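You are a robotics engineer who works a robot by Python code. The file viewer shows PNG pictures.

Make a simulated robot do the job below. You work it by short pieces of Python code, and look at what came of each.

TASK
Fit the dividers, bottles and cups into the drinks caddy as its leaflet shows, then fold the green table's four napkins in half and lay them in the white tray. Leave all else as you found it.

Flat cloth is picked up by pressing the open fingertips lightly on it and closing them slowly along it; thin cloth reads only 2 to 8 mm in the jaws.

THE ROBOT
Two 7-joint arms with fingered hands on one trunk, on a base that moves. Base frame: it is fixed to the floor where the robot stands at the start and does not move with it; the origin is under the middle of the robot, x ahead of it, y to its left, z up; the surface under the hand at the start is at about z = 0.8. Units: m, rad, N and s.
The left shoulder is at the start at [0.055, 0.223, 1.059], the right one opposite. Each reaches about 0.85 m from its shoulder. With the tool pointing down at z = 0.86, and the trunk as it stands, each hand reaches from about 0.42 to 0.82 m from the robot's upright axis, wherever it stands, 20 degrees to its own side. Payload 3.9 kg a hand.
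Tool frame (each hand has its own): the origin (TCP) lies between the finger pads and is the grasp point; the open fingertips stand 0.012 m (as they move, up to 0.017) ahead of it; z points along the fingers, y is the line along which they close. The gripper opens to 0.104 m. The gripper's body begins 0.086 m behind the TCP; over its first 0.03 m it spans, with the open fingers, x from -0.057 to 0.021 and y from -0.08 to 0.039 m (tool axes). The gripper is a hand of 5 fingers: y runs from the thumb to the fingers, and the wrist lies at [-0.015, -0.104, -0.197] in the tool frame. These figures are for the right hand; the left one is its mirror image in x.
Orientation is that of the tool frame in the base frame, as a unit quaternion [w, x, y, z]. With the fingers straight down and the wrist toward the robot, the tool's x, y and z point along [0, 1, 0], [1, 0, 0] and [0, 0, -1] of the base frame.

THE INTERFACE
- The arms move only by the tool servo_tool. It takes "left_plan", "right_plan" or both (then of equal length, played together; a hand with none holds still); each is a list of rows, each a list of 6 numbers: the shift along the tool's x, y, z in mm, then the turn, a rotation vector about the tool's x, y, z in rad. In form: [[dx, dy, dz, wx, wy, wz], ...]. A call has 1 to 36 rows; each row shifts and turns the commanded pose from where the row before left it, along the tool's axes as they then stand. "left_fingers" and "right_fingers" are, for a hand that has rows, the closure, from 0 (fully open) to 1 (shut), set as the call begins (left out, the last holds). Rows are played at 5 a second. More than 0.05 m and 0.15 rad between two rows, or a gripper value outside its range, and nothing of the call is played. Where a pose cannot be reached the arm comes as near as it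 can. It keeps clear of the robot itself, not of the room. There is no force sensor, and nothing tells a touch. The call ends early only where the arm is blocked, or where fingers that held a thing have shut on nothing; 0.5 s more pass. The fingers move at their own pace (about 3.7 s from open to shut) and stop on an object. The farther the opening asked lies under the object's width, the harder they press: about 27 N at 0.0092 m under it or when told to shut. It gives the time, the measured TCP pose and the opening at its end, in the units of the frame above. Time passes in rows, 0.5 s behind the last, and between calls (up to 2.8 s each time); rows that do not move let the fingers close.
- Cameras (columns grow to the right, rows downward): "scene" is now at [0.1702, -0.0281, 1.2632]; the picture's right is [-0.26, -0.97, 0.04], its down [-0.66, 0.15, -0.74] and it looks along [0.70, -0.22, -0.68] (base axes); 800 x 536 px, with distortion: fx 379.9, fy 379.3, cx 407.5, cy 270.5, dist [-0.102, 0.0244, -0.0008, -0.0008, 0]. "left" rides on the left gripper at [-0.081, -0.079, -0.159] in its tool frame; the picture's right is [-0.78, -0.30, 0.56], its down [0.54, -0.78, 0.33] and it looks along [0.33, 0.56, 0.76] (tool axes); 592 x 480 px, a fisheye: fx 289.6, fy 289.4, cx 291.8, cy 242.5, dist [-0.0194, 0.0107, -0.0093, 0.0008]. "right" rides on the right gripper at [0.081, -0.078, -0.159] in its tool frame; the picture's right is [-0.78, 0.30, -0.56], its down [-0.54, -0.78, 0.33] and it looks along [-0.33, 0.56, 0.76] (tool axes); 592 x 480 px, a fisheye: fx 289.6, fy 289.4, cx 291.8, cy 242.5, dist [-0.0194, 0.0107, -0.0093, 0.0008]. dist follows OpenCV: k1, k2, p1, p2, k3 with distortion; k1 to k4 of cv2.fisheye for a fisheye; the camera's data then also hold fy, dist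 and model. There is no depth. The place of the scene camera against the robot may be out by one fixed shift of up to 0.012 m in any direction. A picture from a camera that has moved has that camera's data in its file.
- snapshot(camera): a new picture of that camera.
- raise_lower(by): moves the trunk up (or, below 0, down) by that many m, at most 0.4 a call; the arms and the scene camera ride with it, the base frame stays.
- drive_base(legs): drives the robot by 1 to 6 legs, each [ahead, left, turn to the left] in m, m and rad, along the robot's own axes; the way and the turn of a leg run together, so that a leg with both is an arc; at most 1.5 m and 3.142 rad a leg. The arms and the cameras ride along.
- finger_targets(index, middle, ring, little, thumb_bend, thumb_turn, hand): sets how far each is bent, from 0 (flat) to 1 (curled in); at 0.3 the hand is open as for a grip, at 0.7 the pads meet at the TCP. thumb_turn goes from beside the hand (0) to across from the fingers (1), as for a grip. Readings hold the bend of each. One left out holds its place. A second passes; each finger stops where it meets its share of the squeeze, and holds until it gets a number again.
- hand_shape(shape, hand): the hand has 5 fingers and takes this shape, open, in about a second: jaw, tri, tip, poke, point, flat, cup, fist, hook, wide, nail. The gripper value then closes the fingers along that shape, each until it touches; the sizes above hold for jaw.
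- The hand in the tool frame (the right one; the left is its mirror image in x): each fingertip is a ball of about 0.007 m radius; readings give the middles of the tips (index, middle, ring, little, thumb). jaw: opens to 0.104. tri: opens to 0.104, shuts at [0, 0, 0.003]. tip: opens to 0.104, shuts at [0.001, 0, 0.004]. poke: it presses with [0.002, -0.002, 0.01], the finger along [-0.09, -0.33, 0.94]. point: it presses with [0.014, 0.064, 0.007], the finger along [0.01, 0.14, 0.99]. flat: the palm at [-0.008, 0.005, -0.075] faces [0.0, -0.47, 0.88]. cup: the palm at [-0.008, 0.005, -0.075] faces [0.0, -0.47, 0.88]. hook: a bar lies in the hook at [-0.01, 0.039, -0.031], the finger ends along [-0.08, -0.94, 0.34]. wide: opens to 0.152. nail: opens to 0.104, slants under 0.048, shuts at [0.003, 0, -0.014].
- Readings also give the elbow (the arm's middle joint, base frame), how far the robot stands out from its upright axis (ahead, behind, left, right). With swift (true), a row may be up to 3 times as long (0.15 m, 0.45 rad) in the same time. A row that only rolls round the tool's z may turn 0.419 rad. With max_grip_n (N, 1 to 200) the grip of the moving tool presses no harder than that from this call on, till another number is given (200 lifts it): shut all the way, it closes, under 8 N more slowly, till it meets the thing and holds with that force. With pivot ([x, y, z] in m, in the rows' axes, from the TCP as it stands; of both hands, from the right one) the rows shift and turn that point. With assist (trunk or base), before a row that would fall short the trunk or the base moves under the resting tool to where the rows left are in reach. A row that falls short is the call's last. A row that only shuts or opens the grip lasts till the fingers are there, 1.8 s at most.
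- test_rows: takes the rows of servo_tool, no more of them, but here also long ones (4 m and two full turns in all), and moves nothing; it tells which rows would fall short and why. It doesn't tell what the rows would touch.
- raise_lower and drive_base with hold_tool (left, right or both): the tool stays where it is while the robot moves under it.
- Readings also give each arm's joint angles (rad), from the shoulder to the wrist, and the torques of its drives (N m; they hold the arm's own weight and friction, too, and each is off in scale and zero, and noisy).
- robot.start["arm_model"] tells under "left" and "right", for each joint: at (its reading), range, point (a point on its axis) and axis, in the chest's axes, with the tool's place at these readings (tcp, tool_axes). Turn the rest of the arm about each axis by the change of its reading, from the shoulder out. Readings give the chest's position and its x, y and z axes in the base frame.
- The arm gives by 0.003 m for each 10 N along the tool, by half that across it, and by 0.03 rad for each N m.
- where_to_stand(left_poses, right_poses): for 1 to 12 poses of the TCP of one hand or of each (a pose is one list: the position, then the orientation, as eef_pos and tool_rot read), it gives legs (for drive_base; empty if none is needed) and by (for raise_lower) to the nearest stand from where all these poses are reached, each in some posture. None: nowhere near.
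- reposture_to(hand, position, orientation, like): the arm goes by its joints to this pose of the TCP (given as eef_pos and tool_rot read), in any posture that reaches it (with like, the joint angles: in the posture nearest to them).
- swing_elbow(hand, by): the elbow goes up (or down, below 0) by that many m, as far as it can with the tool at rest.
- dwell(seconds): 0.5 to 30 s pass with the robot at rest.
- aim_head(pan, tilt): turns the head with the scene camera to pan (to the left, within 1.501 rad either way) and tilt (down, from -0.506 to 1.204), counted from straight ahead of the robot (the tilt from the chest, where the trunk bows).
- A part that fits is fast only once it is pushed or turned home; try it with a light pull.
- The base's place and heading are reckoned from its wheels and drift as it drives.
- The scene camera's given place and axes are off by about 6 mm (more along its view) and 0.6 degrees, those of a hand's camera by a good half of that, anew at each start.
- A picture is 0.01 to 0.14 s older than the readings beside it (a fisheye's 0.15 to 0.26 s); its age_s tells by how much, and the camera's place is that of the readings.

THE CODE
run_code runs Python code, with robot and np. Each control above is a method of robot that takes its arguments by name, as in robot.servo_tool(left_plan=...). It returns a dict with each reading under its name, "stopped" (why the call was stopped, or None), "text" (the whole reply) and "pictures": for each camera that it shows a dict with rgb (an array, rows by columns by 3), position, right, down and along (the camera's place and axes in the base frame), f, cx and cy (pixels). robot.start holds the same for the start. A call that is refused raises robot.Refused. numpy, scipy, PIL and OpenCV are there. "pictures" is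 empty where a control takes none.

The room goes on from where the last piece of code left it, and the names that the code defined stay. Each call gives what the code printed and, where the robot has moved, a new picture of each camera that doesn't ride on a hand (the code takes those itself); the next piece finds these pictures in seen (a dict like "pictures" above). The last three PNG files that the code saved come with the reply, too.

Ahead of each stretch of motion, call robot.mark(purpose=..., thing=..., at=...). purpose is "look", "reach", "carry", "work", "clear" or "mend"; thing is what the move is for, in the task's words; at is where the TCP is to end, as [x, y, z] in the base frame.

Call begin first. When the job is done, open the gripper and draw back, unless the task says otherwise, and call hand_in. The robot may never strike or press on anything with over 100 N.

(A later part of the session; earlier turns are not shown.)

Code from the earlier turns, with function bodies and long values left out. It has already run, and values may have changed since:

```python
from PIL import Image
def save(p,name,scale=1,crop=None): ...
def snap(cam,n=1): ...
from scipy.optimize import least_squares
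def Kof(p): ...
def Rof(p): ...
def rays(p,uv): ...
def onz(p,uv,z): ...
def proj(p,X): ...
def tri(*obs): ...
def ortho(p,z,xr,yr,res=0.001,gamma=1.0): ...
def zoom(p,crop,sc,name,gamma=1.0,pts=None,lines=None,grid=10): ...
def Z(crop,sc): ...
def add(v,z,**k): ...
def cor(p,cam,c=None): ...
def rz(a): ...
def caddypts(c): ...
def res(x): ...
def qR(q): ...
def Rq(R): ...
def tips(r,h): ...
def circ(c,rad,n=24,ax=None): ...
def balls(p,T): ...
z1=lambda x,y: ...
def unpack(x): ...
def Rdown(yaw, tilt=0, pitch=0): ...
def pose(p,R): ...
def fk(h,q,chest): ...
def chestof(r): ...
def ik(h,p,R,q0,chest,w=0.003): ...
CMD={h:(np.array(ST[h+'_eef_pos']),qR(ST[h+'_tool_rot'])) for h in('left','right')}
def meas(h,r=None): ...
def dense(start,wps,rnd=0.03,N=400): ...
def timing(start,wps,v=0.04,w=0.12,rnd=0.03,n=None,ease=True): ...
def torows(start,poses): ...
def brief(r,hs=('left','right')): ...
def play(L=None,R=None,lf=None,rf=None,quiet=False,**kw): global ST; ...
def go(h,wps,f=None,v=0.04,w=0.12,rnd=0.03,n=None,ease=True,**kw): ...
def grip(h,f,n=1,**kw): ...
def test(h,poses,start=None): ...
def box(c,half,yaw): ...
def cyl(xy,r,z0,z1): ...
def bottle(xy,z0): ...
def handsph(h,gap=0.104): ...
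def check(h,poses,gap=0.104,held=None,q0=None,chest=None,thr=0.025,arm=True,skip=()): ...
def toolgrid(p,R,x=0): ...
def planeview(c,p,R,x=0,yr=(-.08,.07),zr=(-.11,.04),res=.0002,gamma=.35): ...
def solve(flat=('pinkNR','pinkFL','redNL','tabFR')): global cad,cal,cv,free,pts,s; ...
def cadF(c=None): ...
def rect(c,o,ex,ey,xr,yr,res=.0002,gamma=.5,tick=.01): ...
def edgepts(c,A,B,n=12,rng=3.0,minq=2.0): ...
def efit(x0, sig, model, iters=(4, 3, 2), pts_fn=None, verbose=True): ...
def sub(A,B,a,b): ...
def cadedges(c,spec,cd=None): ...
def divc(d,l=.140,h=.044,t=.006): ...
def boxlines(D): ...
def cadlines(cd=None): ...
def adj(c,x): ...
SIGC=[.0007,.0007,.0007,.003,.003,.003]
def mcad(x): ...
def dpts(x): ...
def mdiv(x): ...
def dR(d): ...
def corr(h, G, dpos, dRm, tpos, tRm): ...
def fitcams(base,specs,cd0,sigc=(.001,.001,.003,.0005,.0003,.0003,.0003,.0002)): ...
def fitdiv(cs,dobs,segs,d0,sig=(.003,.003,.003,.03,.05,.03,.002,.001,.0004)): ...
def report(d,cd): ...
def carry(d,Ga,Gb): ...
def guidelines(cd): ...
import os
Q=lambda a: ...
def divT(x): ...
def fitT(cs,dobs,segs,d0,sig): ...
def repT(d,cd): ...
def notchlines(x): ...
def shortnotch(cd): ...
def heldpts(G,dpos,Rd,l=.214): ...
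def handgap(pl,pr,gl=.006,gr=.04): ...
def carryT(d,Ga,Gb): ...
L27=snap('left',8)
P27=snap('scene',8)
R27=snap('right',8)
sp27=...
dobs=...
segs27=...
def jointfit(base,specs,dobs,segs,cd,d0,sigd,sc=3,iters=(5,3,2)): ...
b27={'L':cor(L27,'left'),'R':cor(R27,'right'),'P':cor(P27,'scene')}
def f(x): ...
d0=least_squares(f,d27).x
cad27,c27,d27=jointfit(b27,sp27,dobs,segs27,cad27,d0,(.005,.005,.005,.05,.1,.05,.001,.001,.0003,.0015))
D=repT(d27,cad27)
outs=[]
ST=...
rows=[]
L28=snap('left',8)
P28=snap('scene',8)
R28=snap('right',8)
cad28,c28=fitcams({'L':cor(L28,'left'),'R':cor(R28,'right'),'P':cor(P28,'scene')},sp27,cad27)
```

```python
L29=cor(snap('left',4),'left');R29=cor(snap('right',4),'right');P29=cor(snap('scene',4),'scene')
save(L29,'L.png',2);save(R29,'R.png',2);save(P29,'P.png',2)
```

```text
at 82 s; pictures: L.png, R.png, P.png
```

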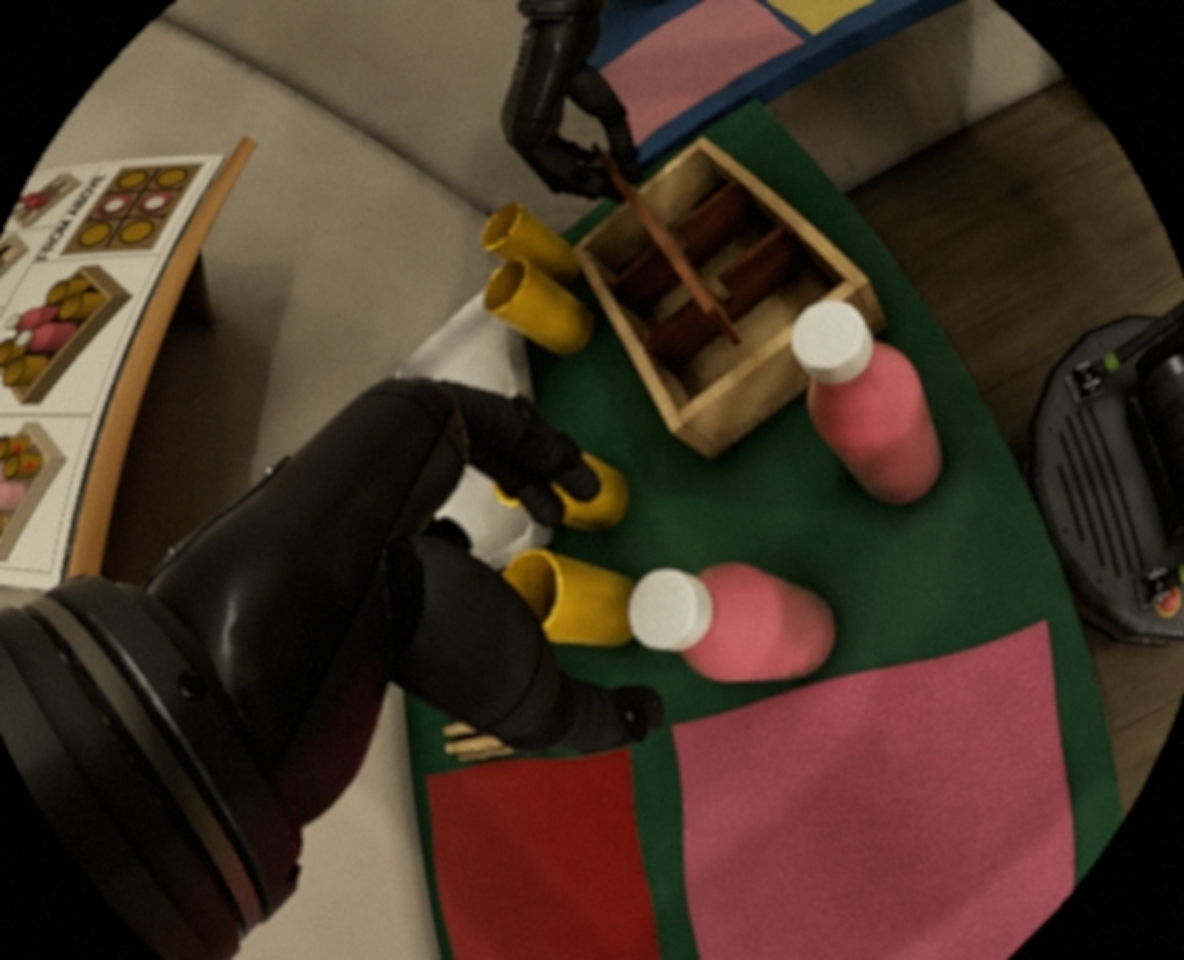

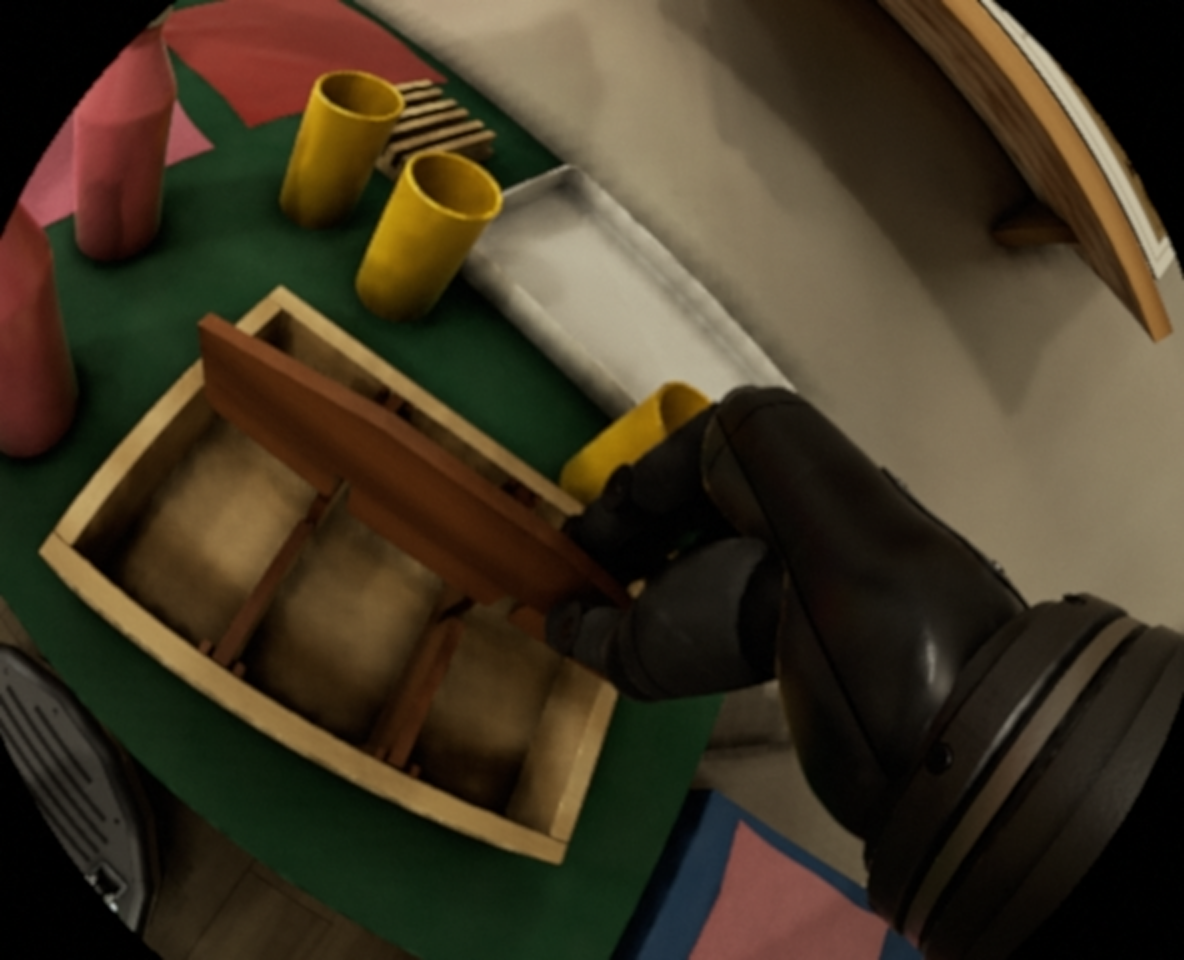

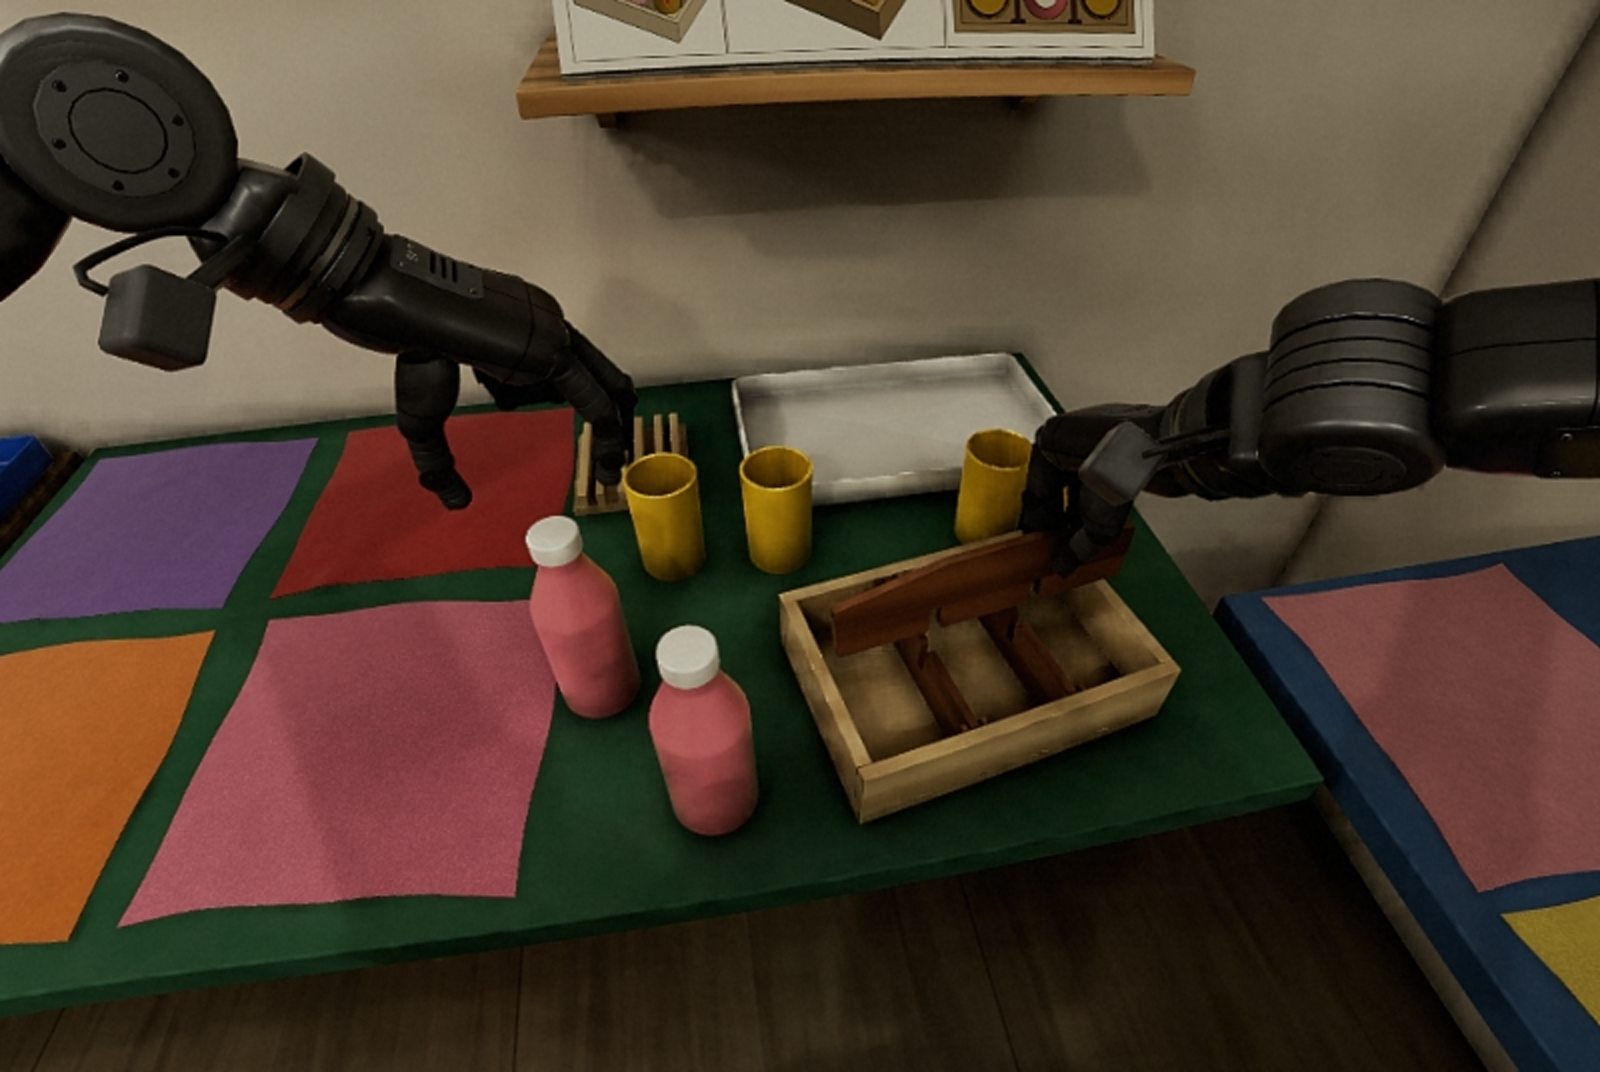

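```python
zL=Z((280,60),9);zR=Z((70,130),6);zP=Z((400,255),8)
cad29,c29=fitcams({'L':L29,'R':R29,'P':P29},sp27,cad28)
dobs=[('L','ntl',zL(655,866)),('L','ntr',zL(692,850)),('L','nbl',zL(790,1012)),('L','nbr',zL(812,995)),
('R','ntr',zR(172,188)),('R','ntl',zR(213,155)),('R','nbr',zR(200,420)),
('P','ntr',zP(138,415)),('P','ntl',zP(125,392)),('P','nbr',zP(158,588)),('P','ftr',zP(1337,72)),('P','fbr',zP(1272,258))]
dobs=[(a,b,np.array(c)) for a,b,c in dobs]
sig=[.01,.01,.01,.05,.15,.08,.0005,.001,.0003,.002]
d29=fitT(c29,dobs,segs27,d27,sig); D=repT(d29,cad29)
ln=boxlines(D)+notchlines(d29)
zoom(c29['L'],(280,60,400,200),8,'L.png',.7,lines=ln+shortnotch(cad29))
zoom(c29['R'],(70,130,340,370),5,'R.png',.7,lines=ln+shortnotch(cad29))
zoom(c29['P'],(380,240,600,400),7,'P.png',.7,lines=ln+shortnotch(cad29))
```

```text
n 226 rms 0.7
caddy [ 0.4992 -0.132   0.3022  0.8023  0.0545  0.1632  0.2368  0.0105] 
 [[ 0.0003 -0.      0.0001  0.0002  0.0015  0.0002]
 [-0.0005 -0.0002  0.0007  0.0001 -0.0037  0.    ]
 [ 0.0005 -0.002  -0.0003 -0.0037 -0.0017  0.0017]]
n 62 rms 0.61
[ 0.5039 -0.1354  0.8948 -1.3281  0.0371 -0.0809  0.2157  0.048   0.0059  0.2128] 
 [0.0003 0.0003 0.0005 0.0027 0.008  0.0049 0.0005 0.0006 0.0002 0.0008] 
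 [ 0.1  0.1  0.1 -1.   0.1  0.8  1.4  0.1  0.6  0.1 -0.1  0.5  0.1  1.2 -0.7  0.6 -0.5 -0.1 -0.3  0.3  0.6  0.1  0.1  0. ]
nb [10.7 99.2 60. ]
fb [  -2.3 -112.5   77.1]
nt [  9.2 104.6 107.6]
ft [  -3.9 -110.   125.1]
at 82 s; pictures: L.png, R.png, P.png
```

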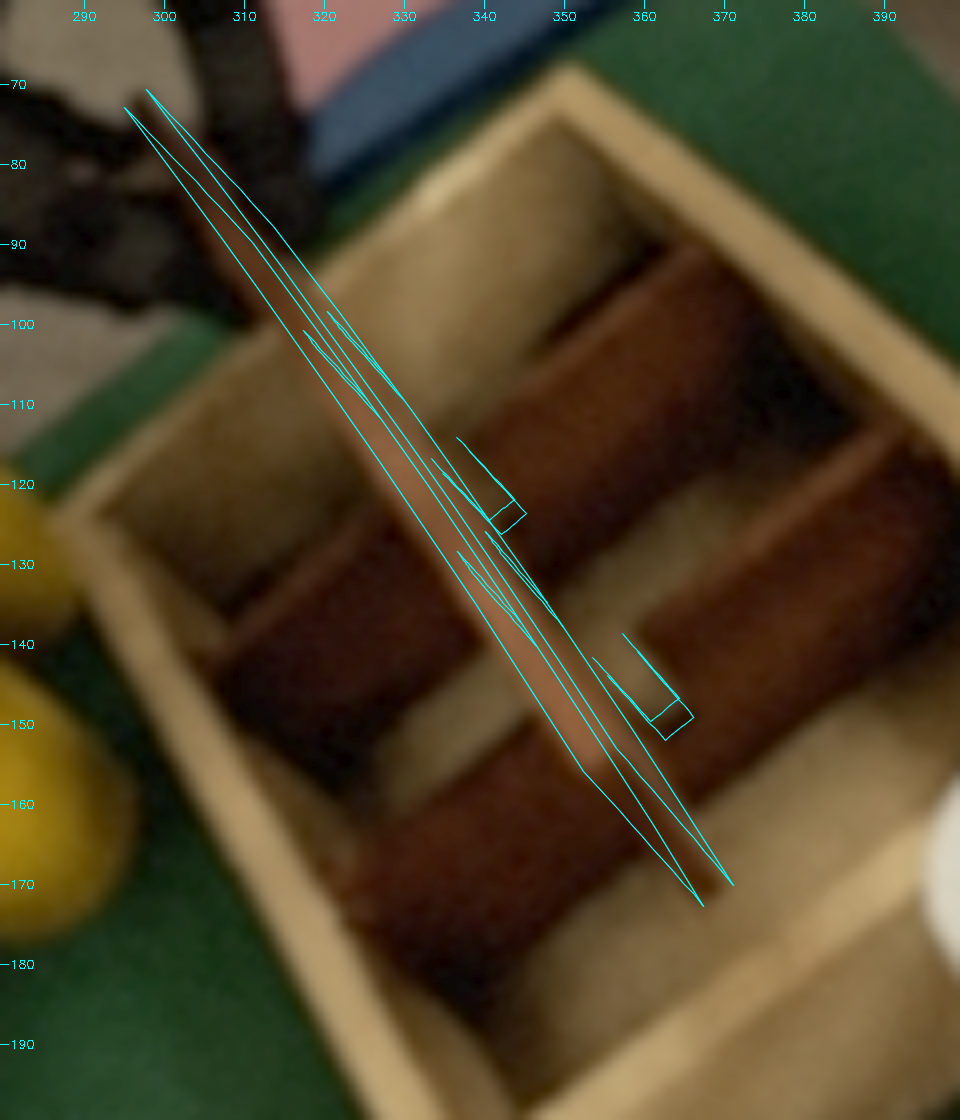

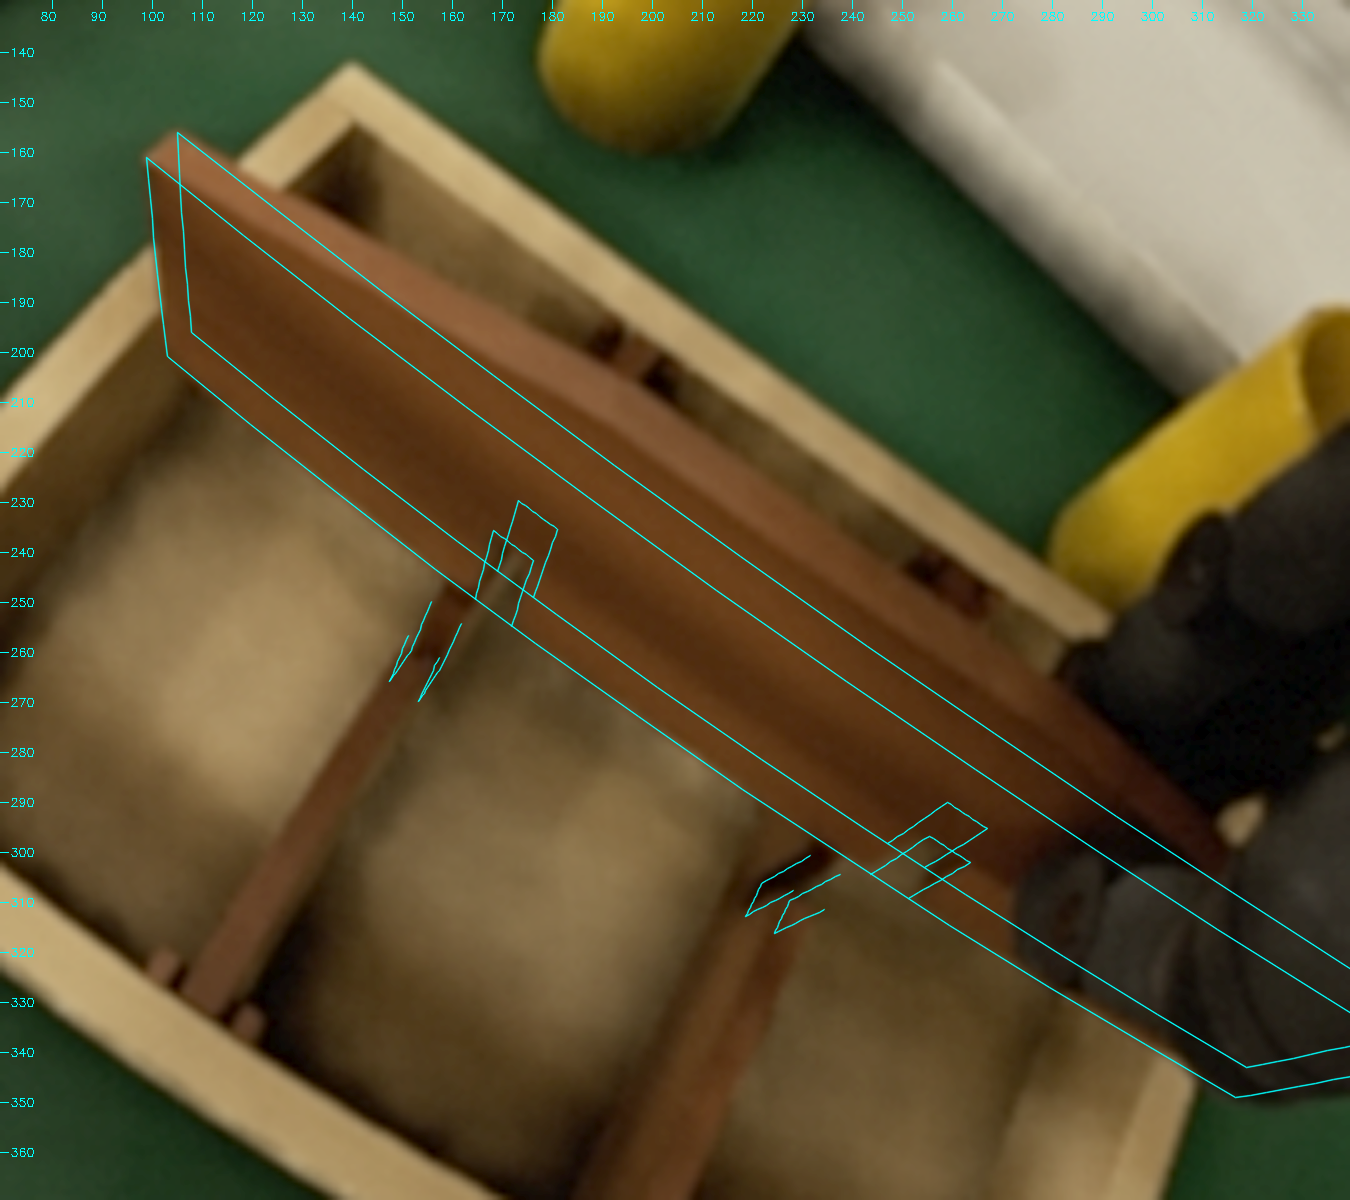

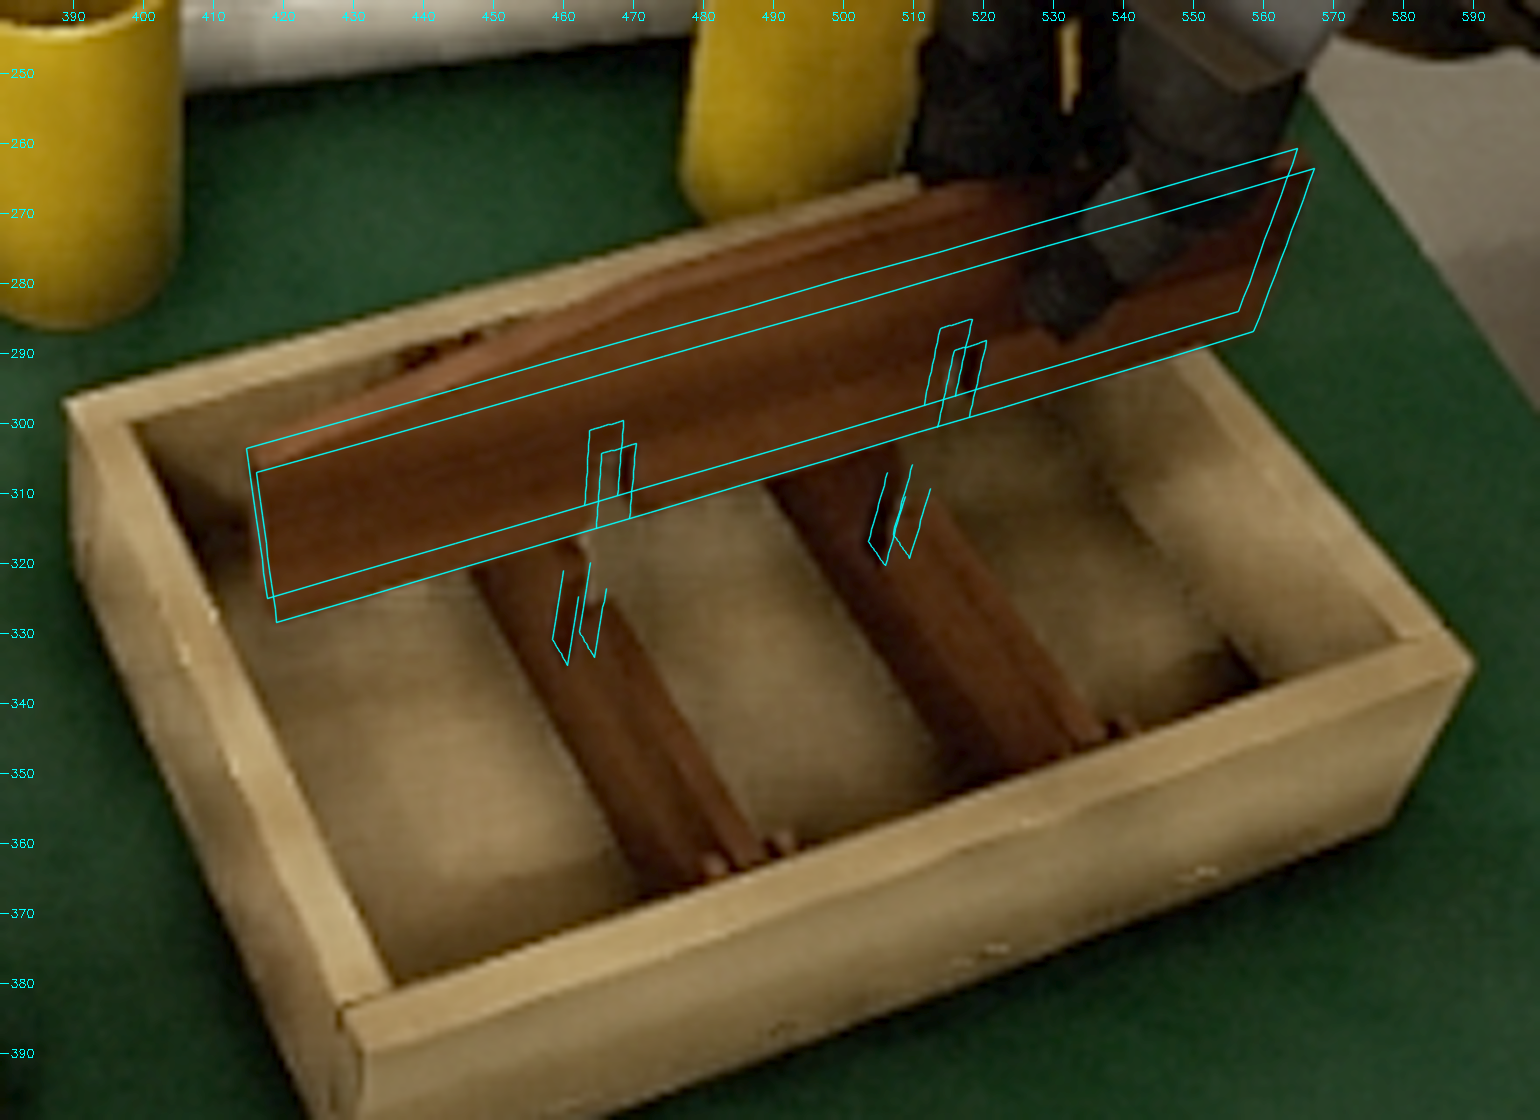

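```python
G29=meas('right'); o,Rk=cadF(cad29)
def dpose(d,G,cd,x,y,zb,pitch,roll=0):
    o,Rk=cadF(cd); Rm=dR([0,0,0,cd[2]-np.pi/2,roll,pitch])
    return corr('right',G,d[:3],dR(d),o+Rk@[x,y,cd[4]+zb]+Rm@[0,0,d[7]/2],Rm)
A0=dpose(d29,G29,cad29,0,-.0015,.011,-.03)
A1=dpose(d29,G29,cad29,0,-.0012,.0005,-.03)
A2=dpose(d29,G29,cad29,0,.0003,-.002,-.02)
A3=dpose(d29,G29,cad29,0,.0002,-.009,-.005)
ps=timing(CMD['right'],[A0],n=3)+timing(A0,[A1],n=3,ease=False)+[A2]+timing(A2,[A3],n=2,ease=False)
for p in ps: print(np.round(p[0],4))
check('right',ps,gap=.006)
robot.mark(purpose='carry',thing='long divider',at=[float(x) for x in A3[0]])
play(R=ps)
```

```text
[ 0.5167 -0.1819  0.9152]
[ 0.5164 -0.1806  0.9126]
[ 0.5163 -0.18    0.9113]
[ 0.5163 -0.1799  0.9078]
[ 0.5162 -0.1798  0.9043]
[ 0.5162 -0.1797  0.9008]
[ 0.5159 -0.1787  0.8978]
[ 0.516  -0.1791  0.8939]
[ 0.5161 -0.1794  0.8901]
right 9 rows; close: {('caddy', 'fing'): (0.0193, 8), ('caddy', 'thumb'): (0.0207, 8)} ik err 0.0000 q [-0.66  2.33  0.66  2.    1.49 -0.5   0.81] elbow [ 0.2357 -0.4523  1.2076]
right pos [ 0.5158 -0.1788  0.8916] err mm [-0.3  0.6  1.5] rot err [-0.002  0.002  0.002] gap 0.0 elbow [0.234, -0.451, 1.212] 
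   q [-0.641, 2.335, 0.651, 2.005, 1.492, -0.499, 0.819] tq [12.7, 4.24, 6.11, -2.33, -0.33, 0.79, 0.07]
at 85 s; pictures: scene
```

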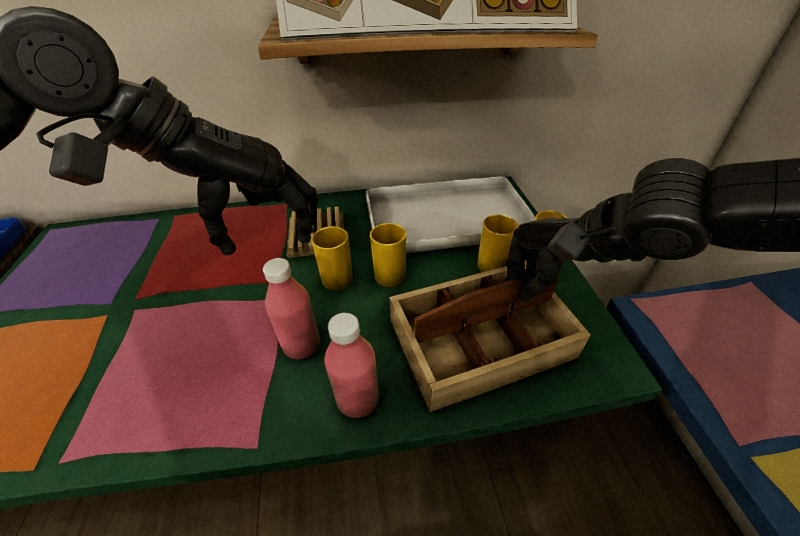

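```python
L30=cor(snap('left',4),'left');R30=cor(snap('right',4),'right');P30=cor(snap('scene',4),'scene')
G30=meas('right')
cad30,c30=fitcams({'L':L30,'R':R30,'P':P30},sp27,cad29)
d30=carryT(d29,G29,G30); D=repT(d30,cad30)
ln=boxlines(D)
zoom(c30['L'],(280,60,400,200),8,'L.png',.7,lines=ln)
zoom(c30['R'],(70,130,340,370),5,'R.png',.7,lines=ln)
zoom(c30['P'],(380,240,600,400),7,'P.png',.7,lines=ln)
```

```text
n 227 rms 0.63
caddy [ 0.4991 -0.1323  0.302   0.8025  0.0545  0.1632  0.2369  0.0106] 
 [[ 0.0003  0.0001  0.0002  0.0006  0.0014  0.0001]
 [-0.0006 -0.0003  0.0007 -0.0021 -0.0037 -0.0017]
 [ 0.0004 -0.0021 -0.0004 -0.0038 -0.0015  0.0015]]
nb [ -0.1 106.1  45. ]
fb [   0.9 -106.6   46.3]
nt [  0.  107.9  93. ]
ft [   1.  -107.8   94.3]
at 85 s; pictures: L.png, R.png, P.png
```

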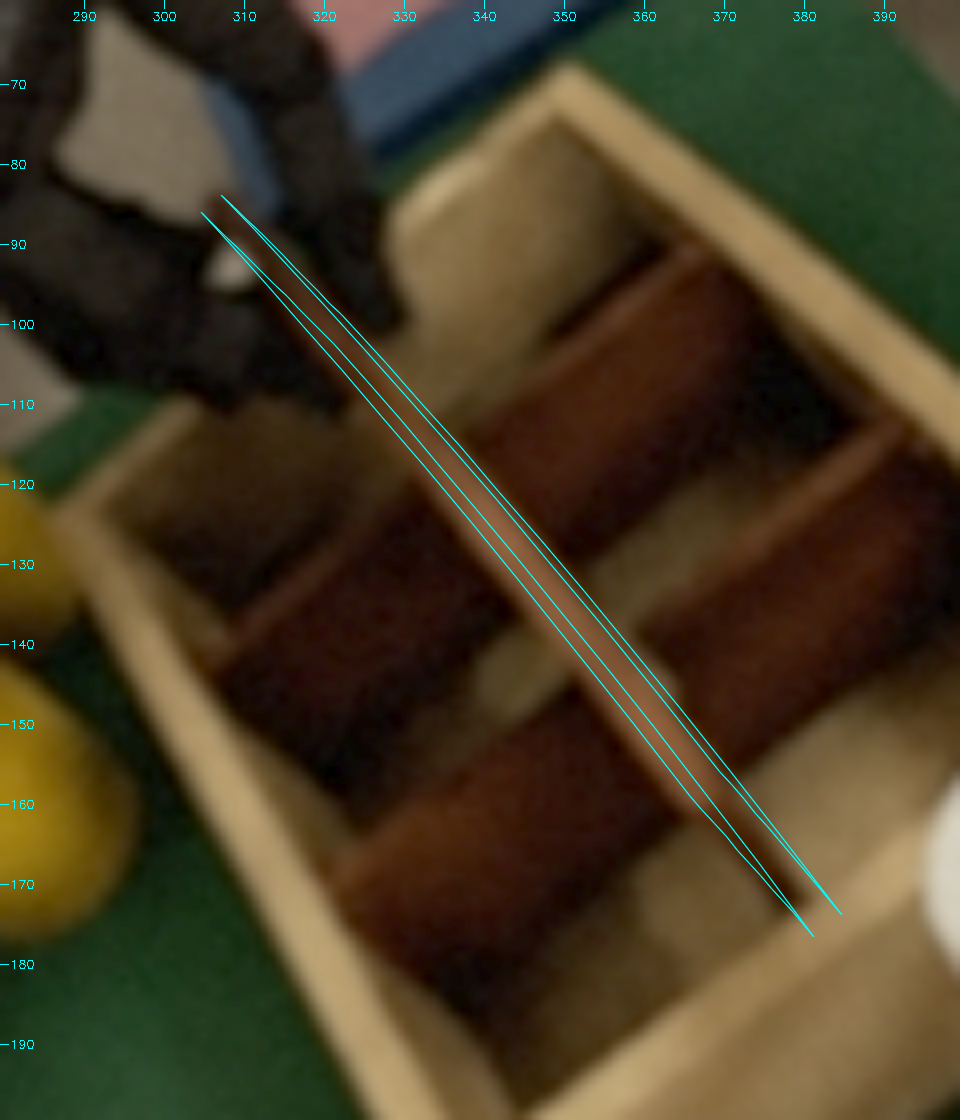

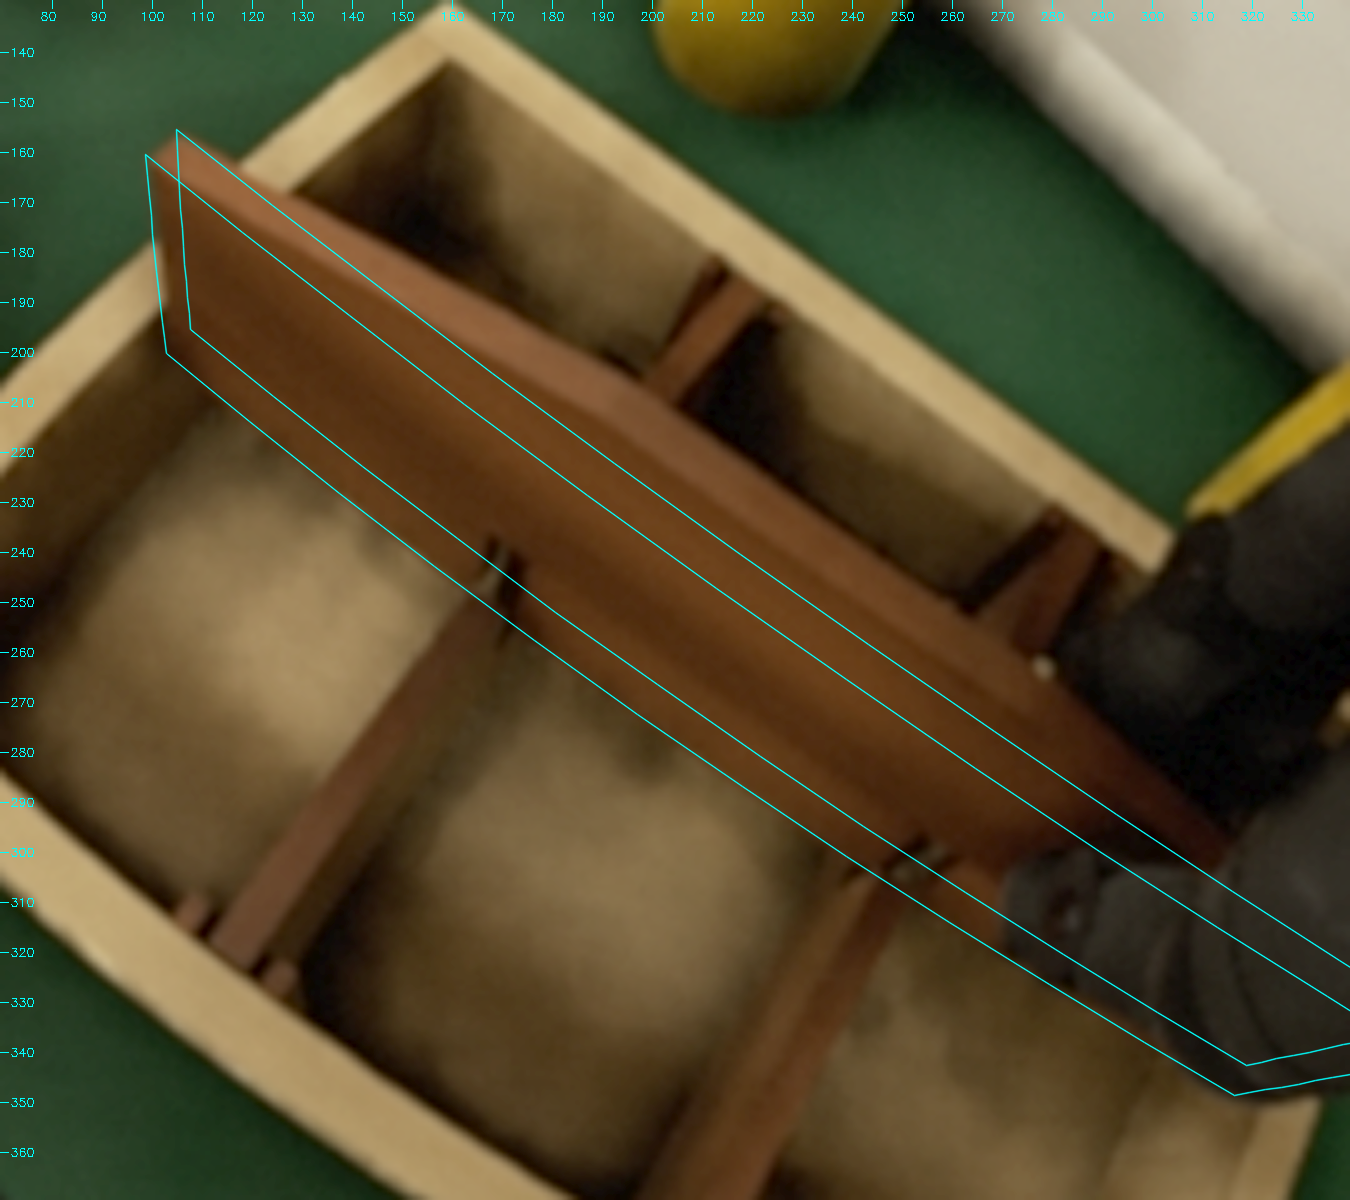

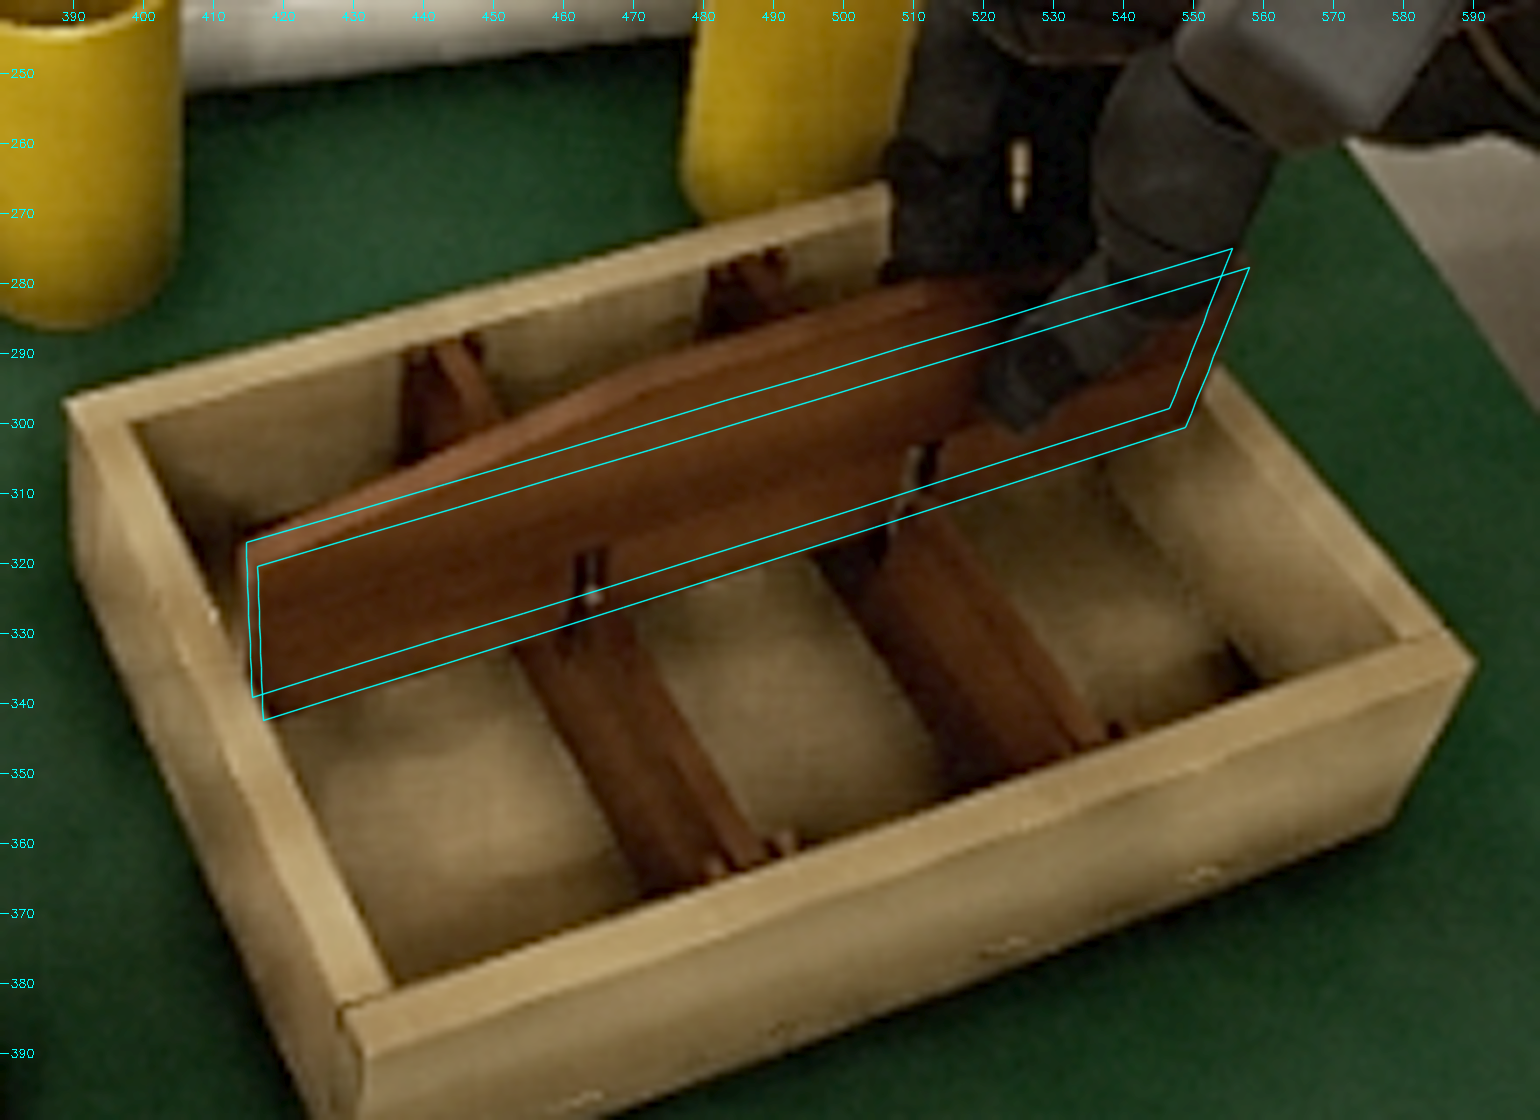

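```python
o,Rk=cadF(cad30)
print(np.round((tips(ST,'right')-o)@Rk*1000,1))
print(np.round((G30[0]-o)@Rk*1000,1)); print(np.round(Rk.T@G30[1],3))
print(ST.keys())
```

```text
[[  9.8 -40.8  85.5]
 [ 10.9 -58.6  82.7]
 [ 10.1 -75.8  87. ]
 [  9.1 -92.   98. ]
 [ -6.9 -50.6  86. ]]
[  2.1 -49.4  89.1]
[[-0.112  0.993  0.019]
 [ 0.989  0.11   0.099]
 [ 0.096  0.03  -0.995]]
dict_keys(['stopped', 'text', 't', 'left_eef_pos', 'left_tool_rot', 'left_finger_gap', 'left_shape', 'left_bend', 'left_fingertips', 'left_joint angles', 'left_joint torques', 'left_elbow', 'right_eef_pos', 'right_tool_rot', 'right_finger_gap', 'right_shape', 'right_bend', 'right_fingertips', 'right_joint angles', 'right_joint torques', 'right_elbow', "right joints allow a turn about the tool's z of", 'trunk travel left (down, up)', 'robot x, y, heading', 'stands out', 'chest position', 'chest axes', 'head pan, tilt', 'pictures'])
at 85 s; pictures: none, as the robot has not moved
```

```python
p,R=CMD['right']; tg=p+[0,0,-.0215]
robot.mark(purpose='work',thing='long divider',at=[float(x) for x in tg])
go('right',[(tg,R)],n=4)
robot.mark(purpose='clear',thing='long divider',at=[float(x) for x in tg])
grip('right',.72,max_grip_n=10)
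```

```text
right pos [ 0.5159 -0.1795  0.87  ] err mm [-0.2 -0.1  1.4] rot err [-0.002  0.002  0.002] gap 0.0 elbow [0.242, -0.45, 1.204] 
   q [-0.688, 2.34, 0.635, 2.007, 1.389, -0.466, 0.897] tq [12.95, 3.76, 6.34, -2.18, -0.38, 0.77, 0.1]
right pos [ 0.5159 -0.1792  0.8703] err mm [-0.2  0.2  1.7] rot err [-0.002  0.002  0.002] gap 0.0293 elbow [0.242, -0.45, 1.204] 
   q [-0.688, 2.34, 0.637, 2.007, 1.389, -0.466, 0.897] tq [13.29, 4.13, 6.22, -2.22, -0.32, 0.61, 0.03]
at 87 s; pictures: scene
```

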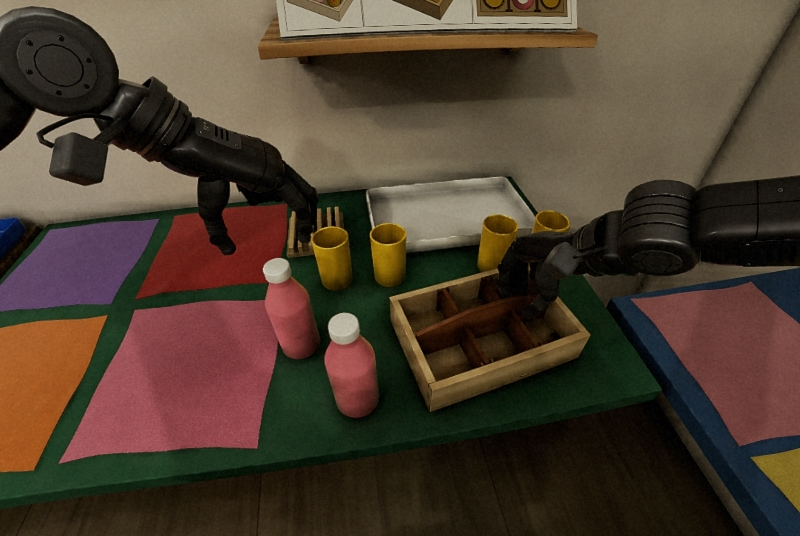

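```python
L31=cor(snap('left',4),'left');R31=cor(snap('right',4),'right');P31=cor(snap('scene',4),'scene')
cad31,c31=fitcams({'L':L31,'R':R31,'P':P31},sp27,cad30)
o,Rk=cadF(cad31)
d31=np.r_[o+[0,0,cad31[4]-.024],cad31[2]-np.pi/2,0,0,d29[6:]]; D=divT(d31)
ln=[[D['nt'+k],D['ft'+k]] for k in 'lr']
zoom(c31['L'],(270,50,450,240),6,'L.png',.7,lines=ln)
zoom(c31['R'],(0,90,340,440),4,'R.png',.7,lines=ln)
zoom(c31['P'],(380,240,600,400),7,'P.png',.7,lines=ln)
```

```text
n 223 rms 0.71
caddy [ 0.4991 -0.1323  0.3018  0.8026  0.0544  0.1633  0.2369  0.0106] 
 [[ 0.0004  0.0001  0.0001  0.0011  0.0012  0.0003]
 [-0.0002 -0.      0.0006  0.     -0.0039  0.0004]
 [ 0.0005 -0.0023 -0.0004 -0.0041 -0.0013  0.0022]]
at 87 s; pictures: L.png, R.png, P.png
```

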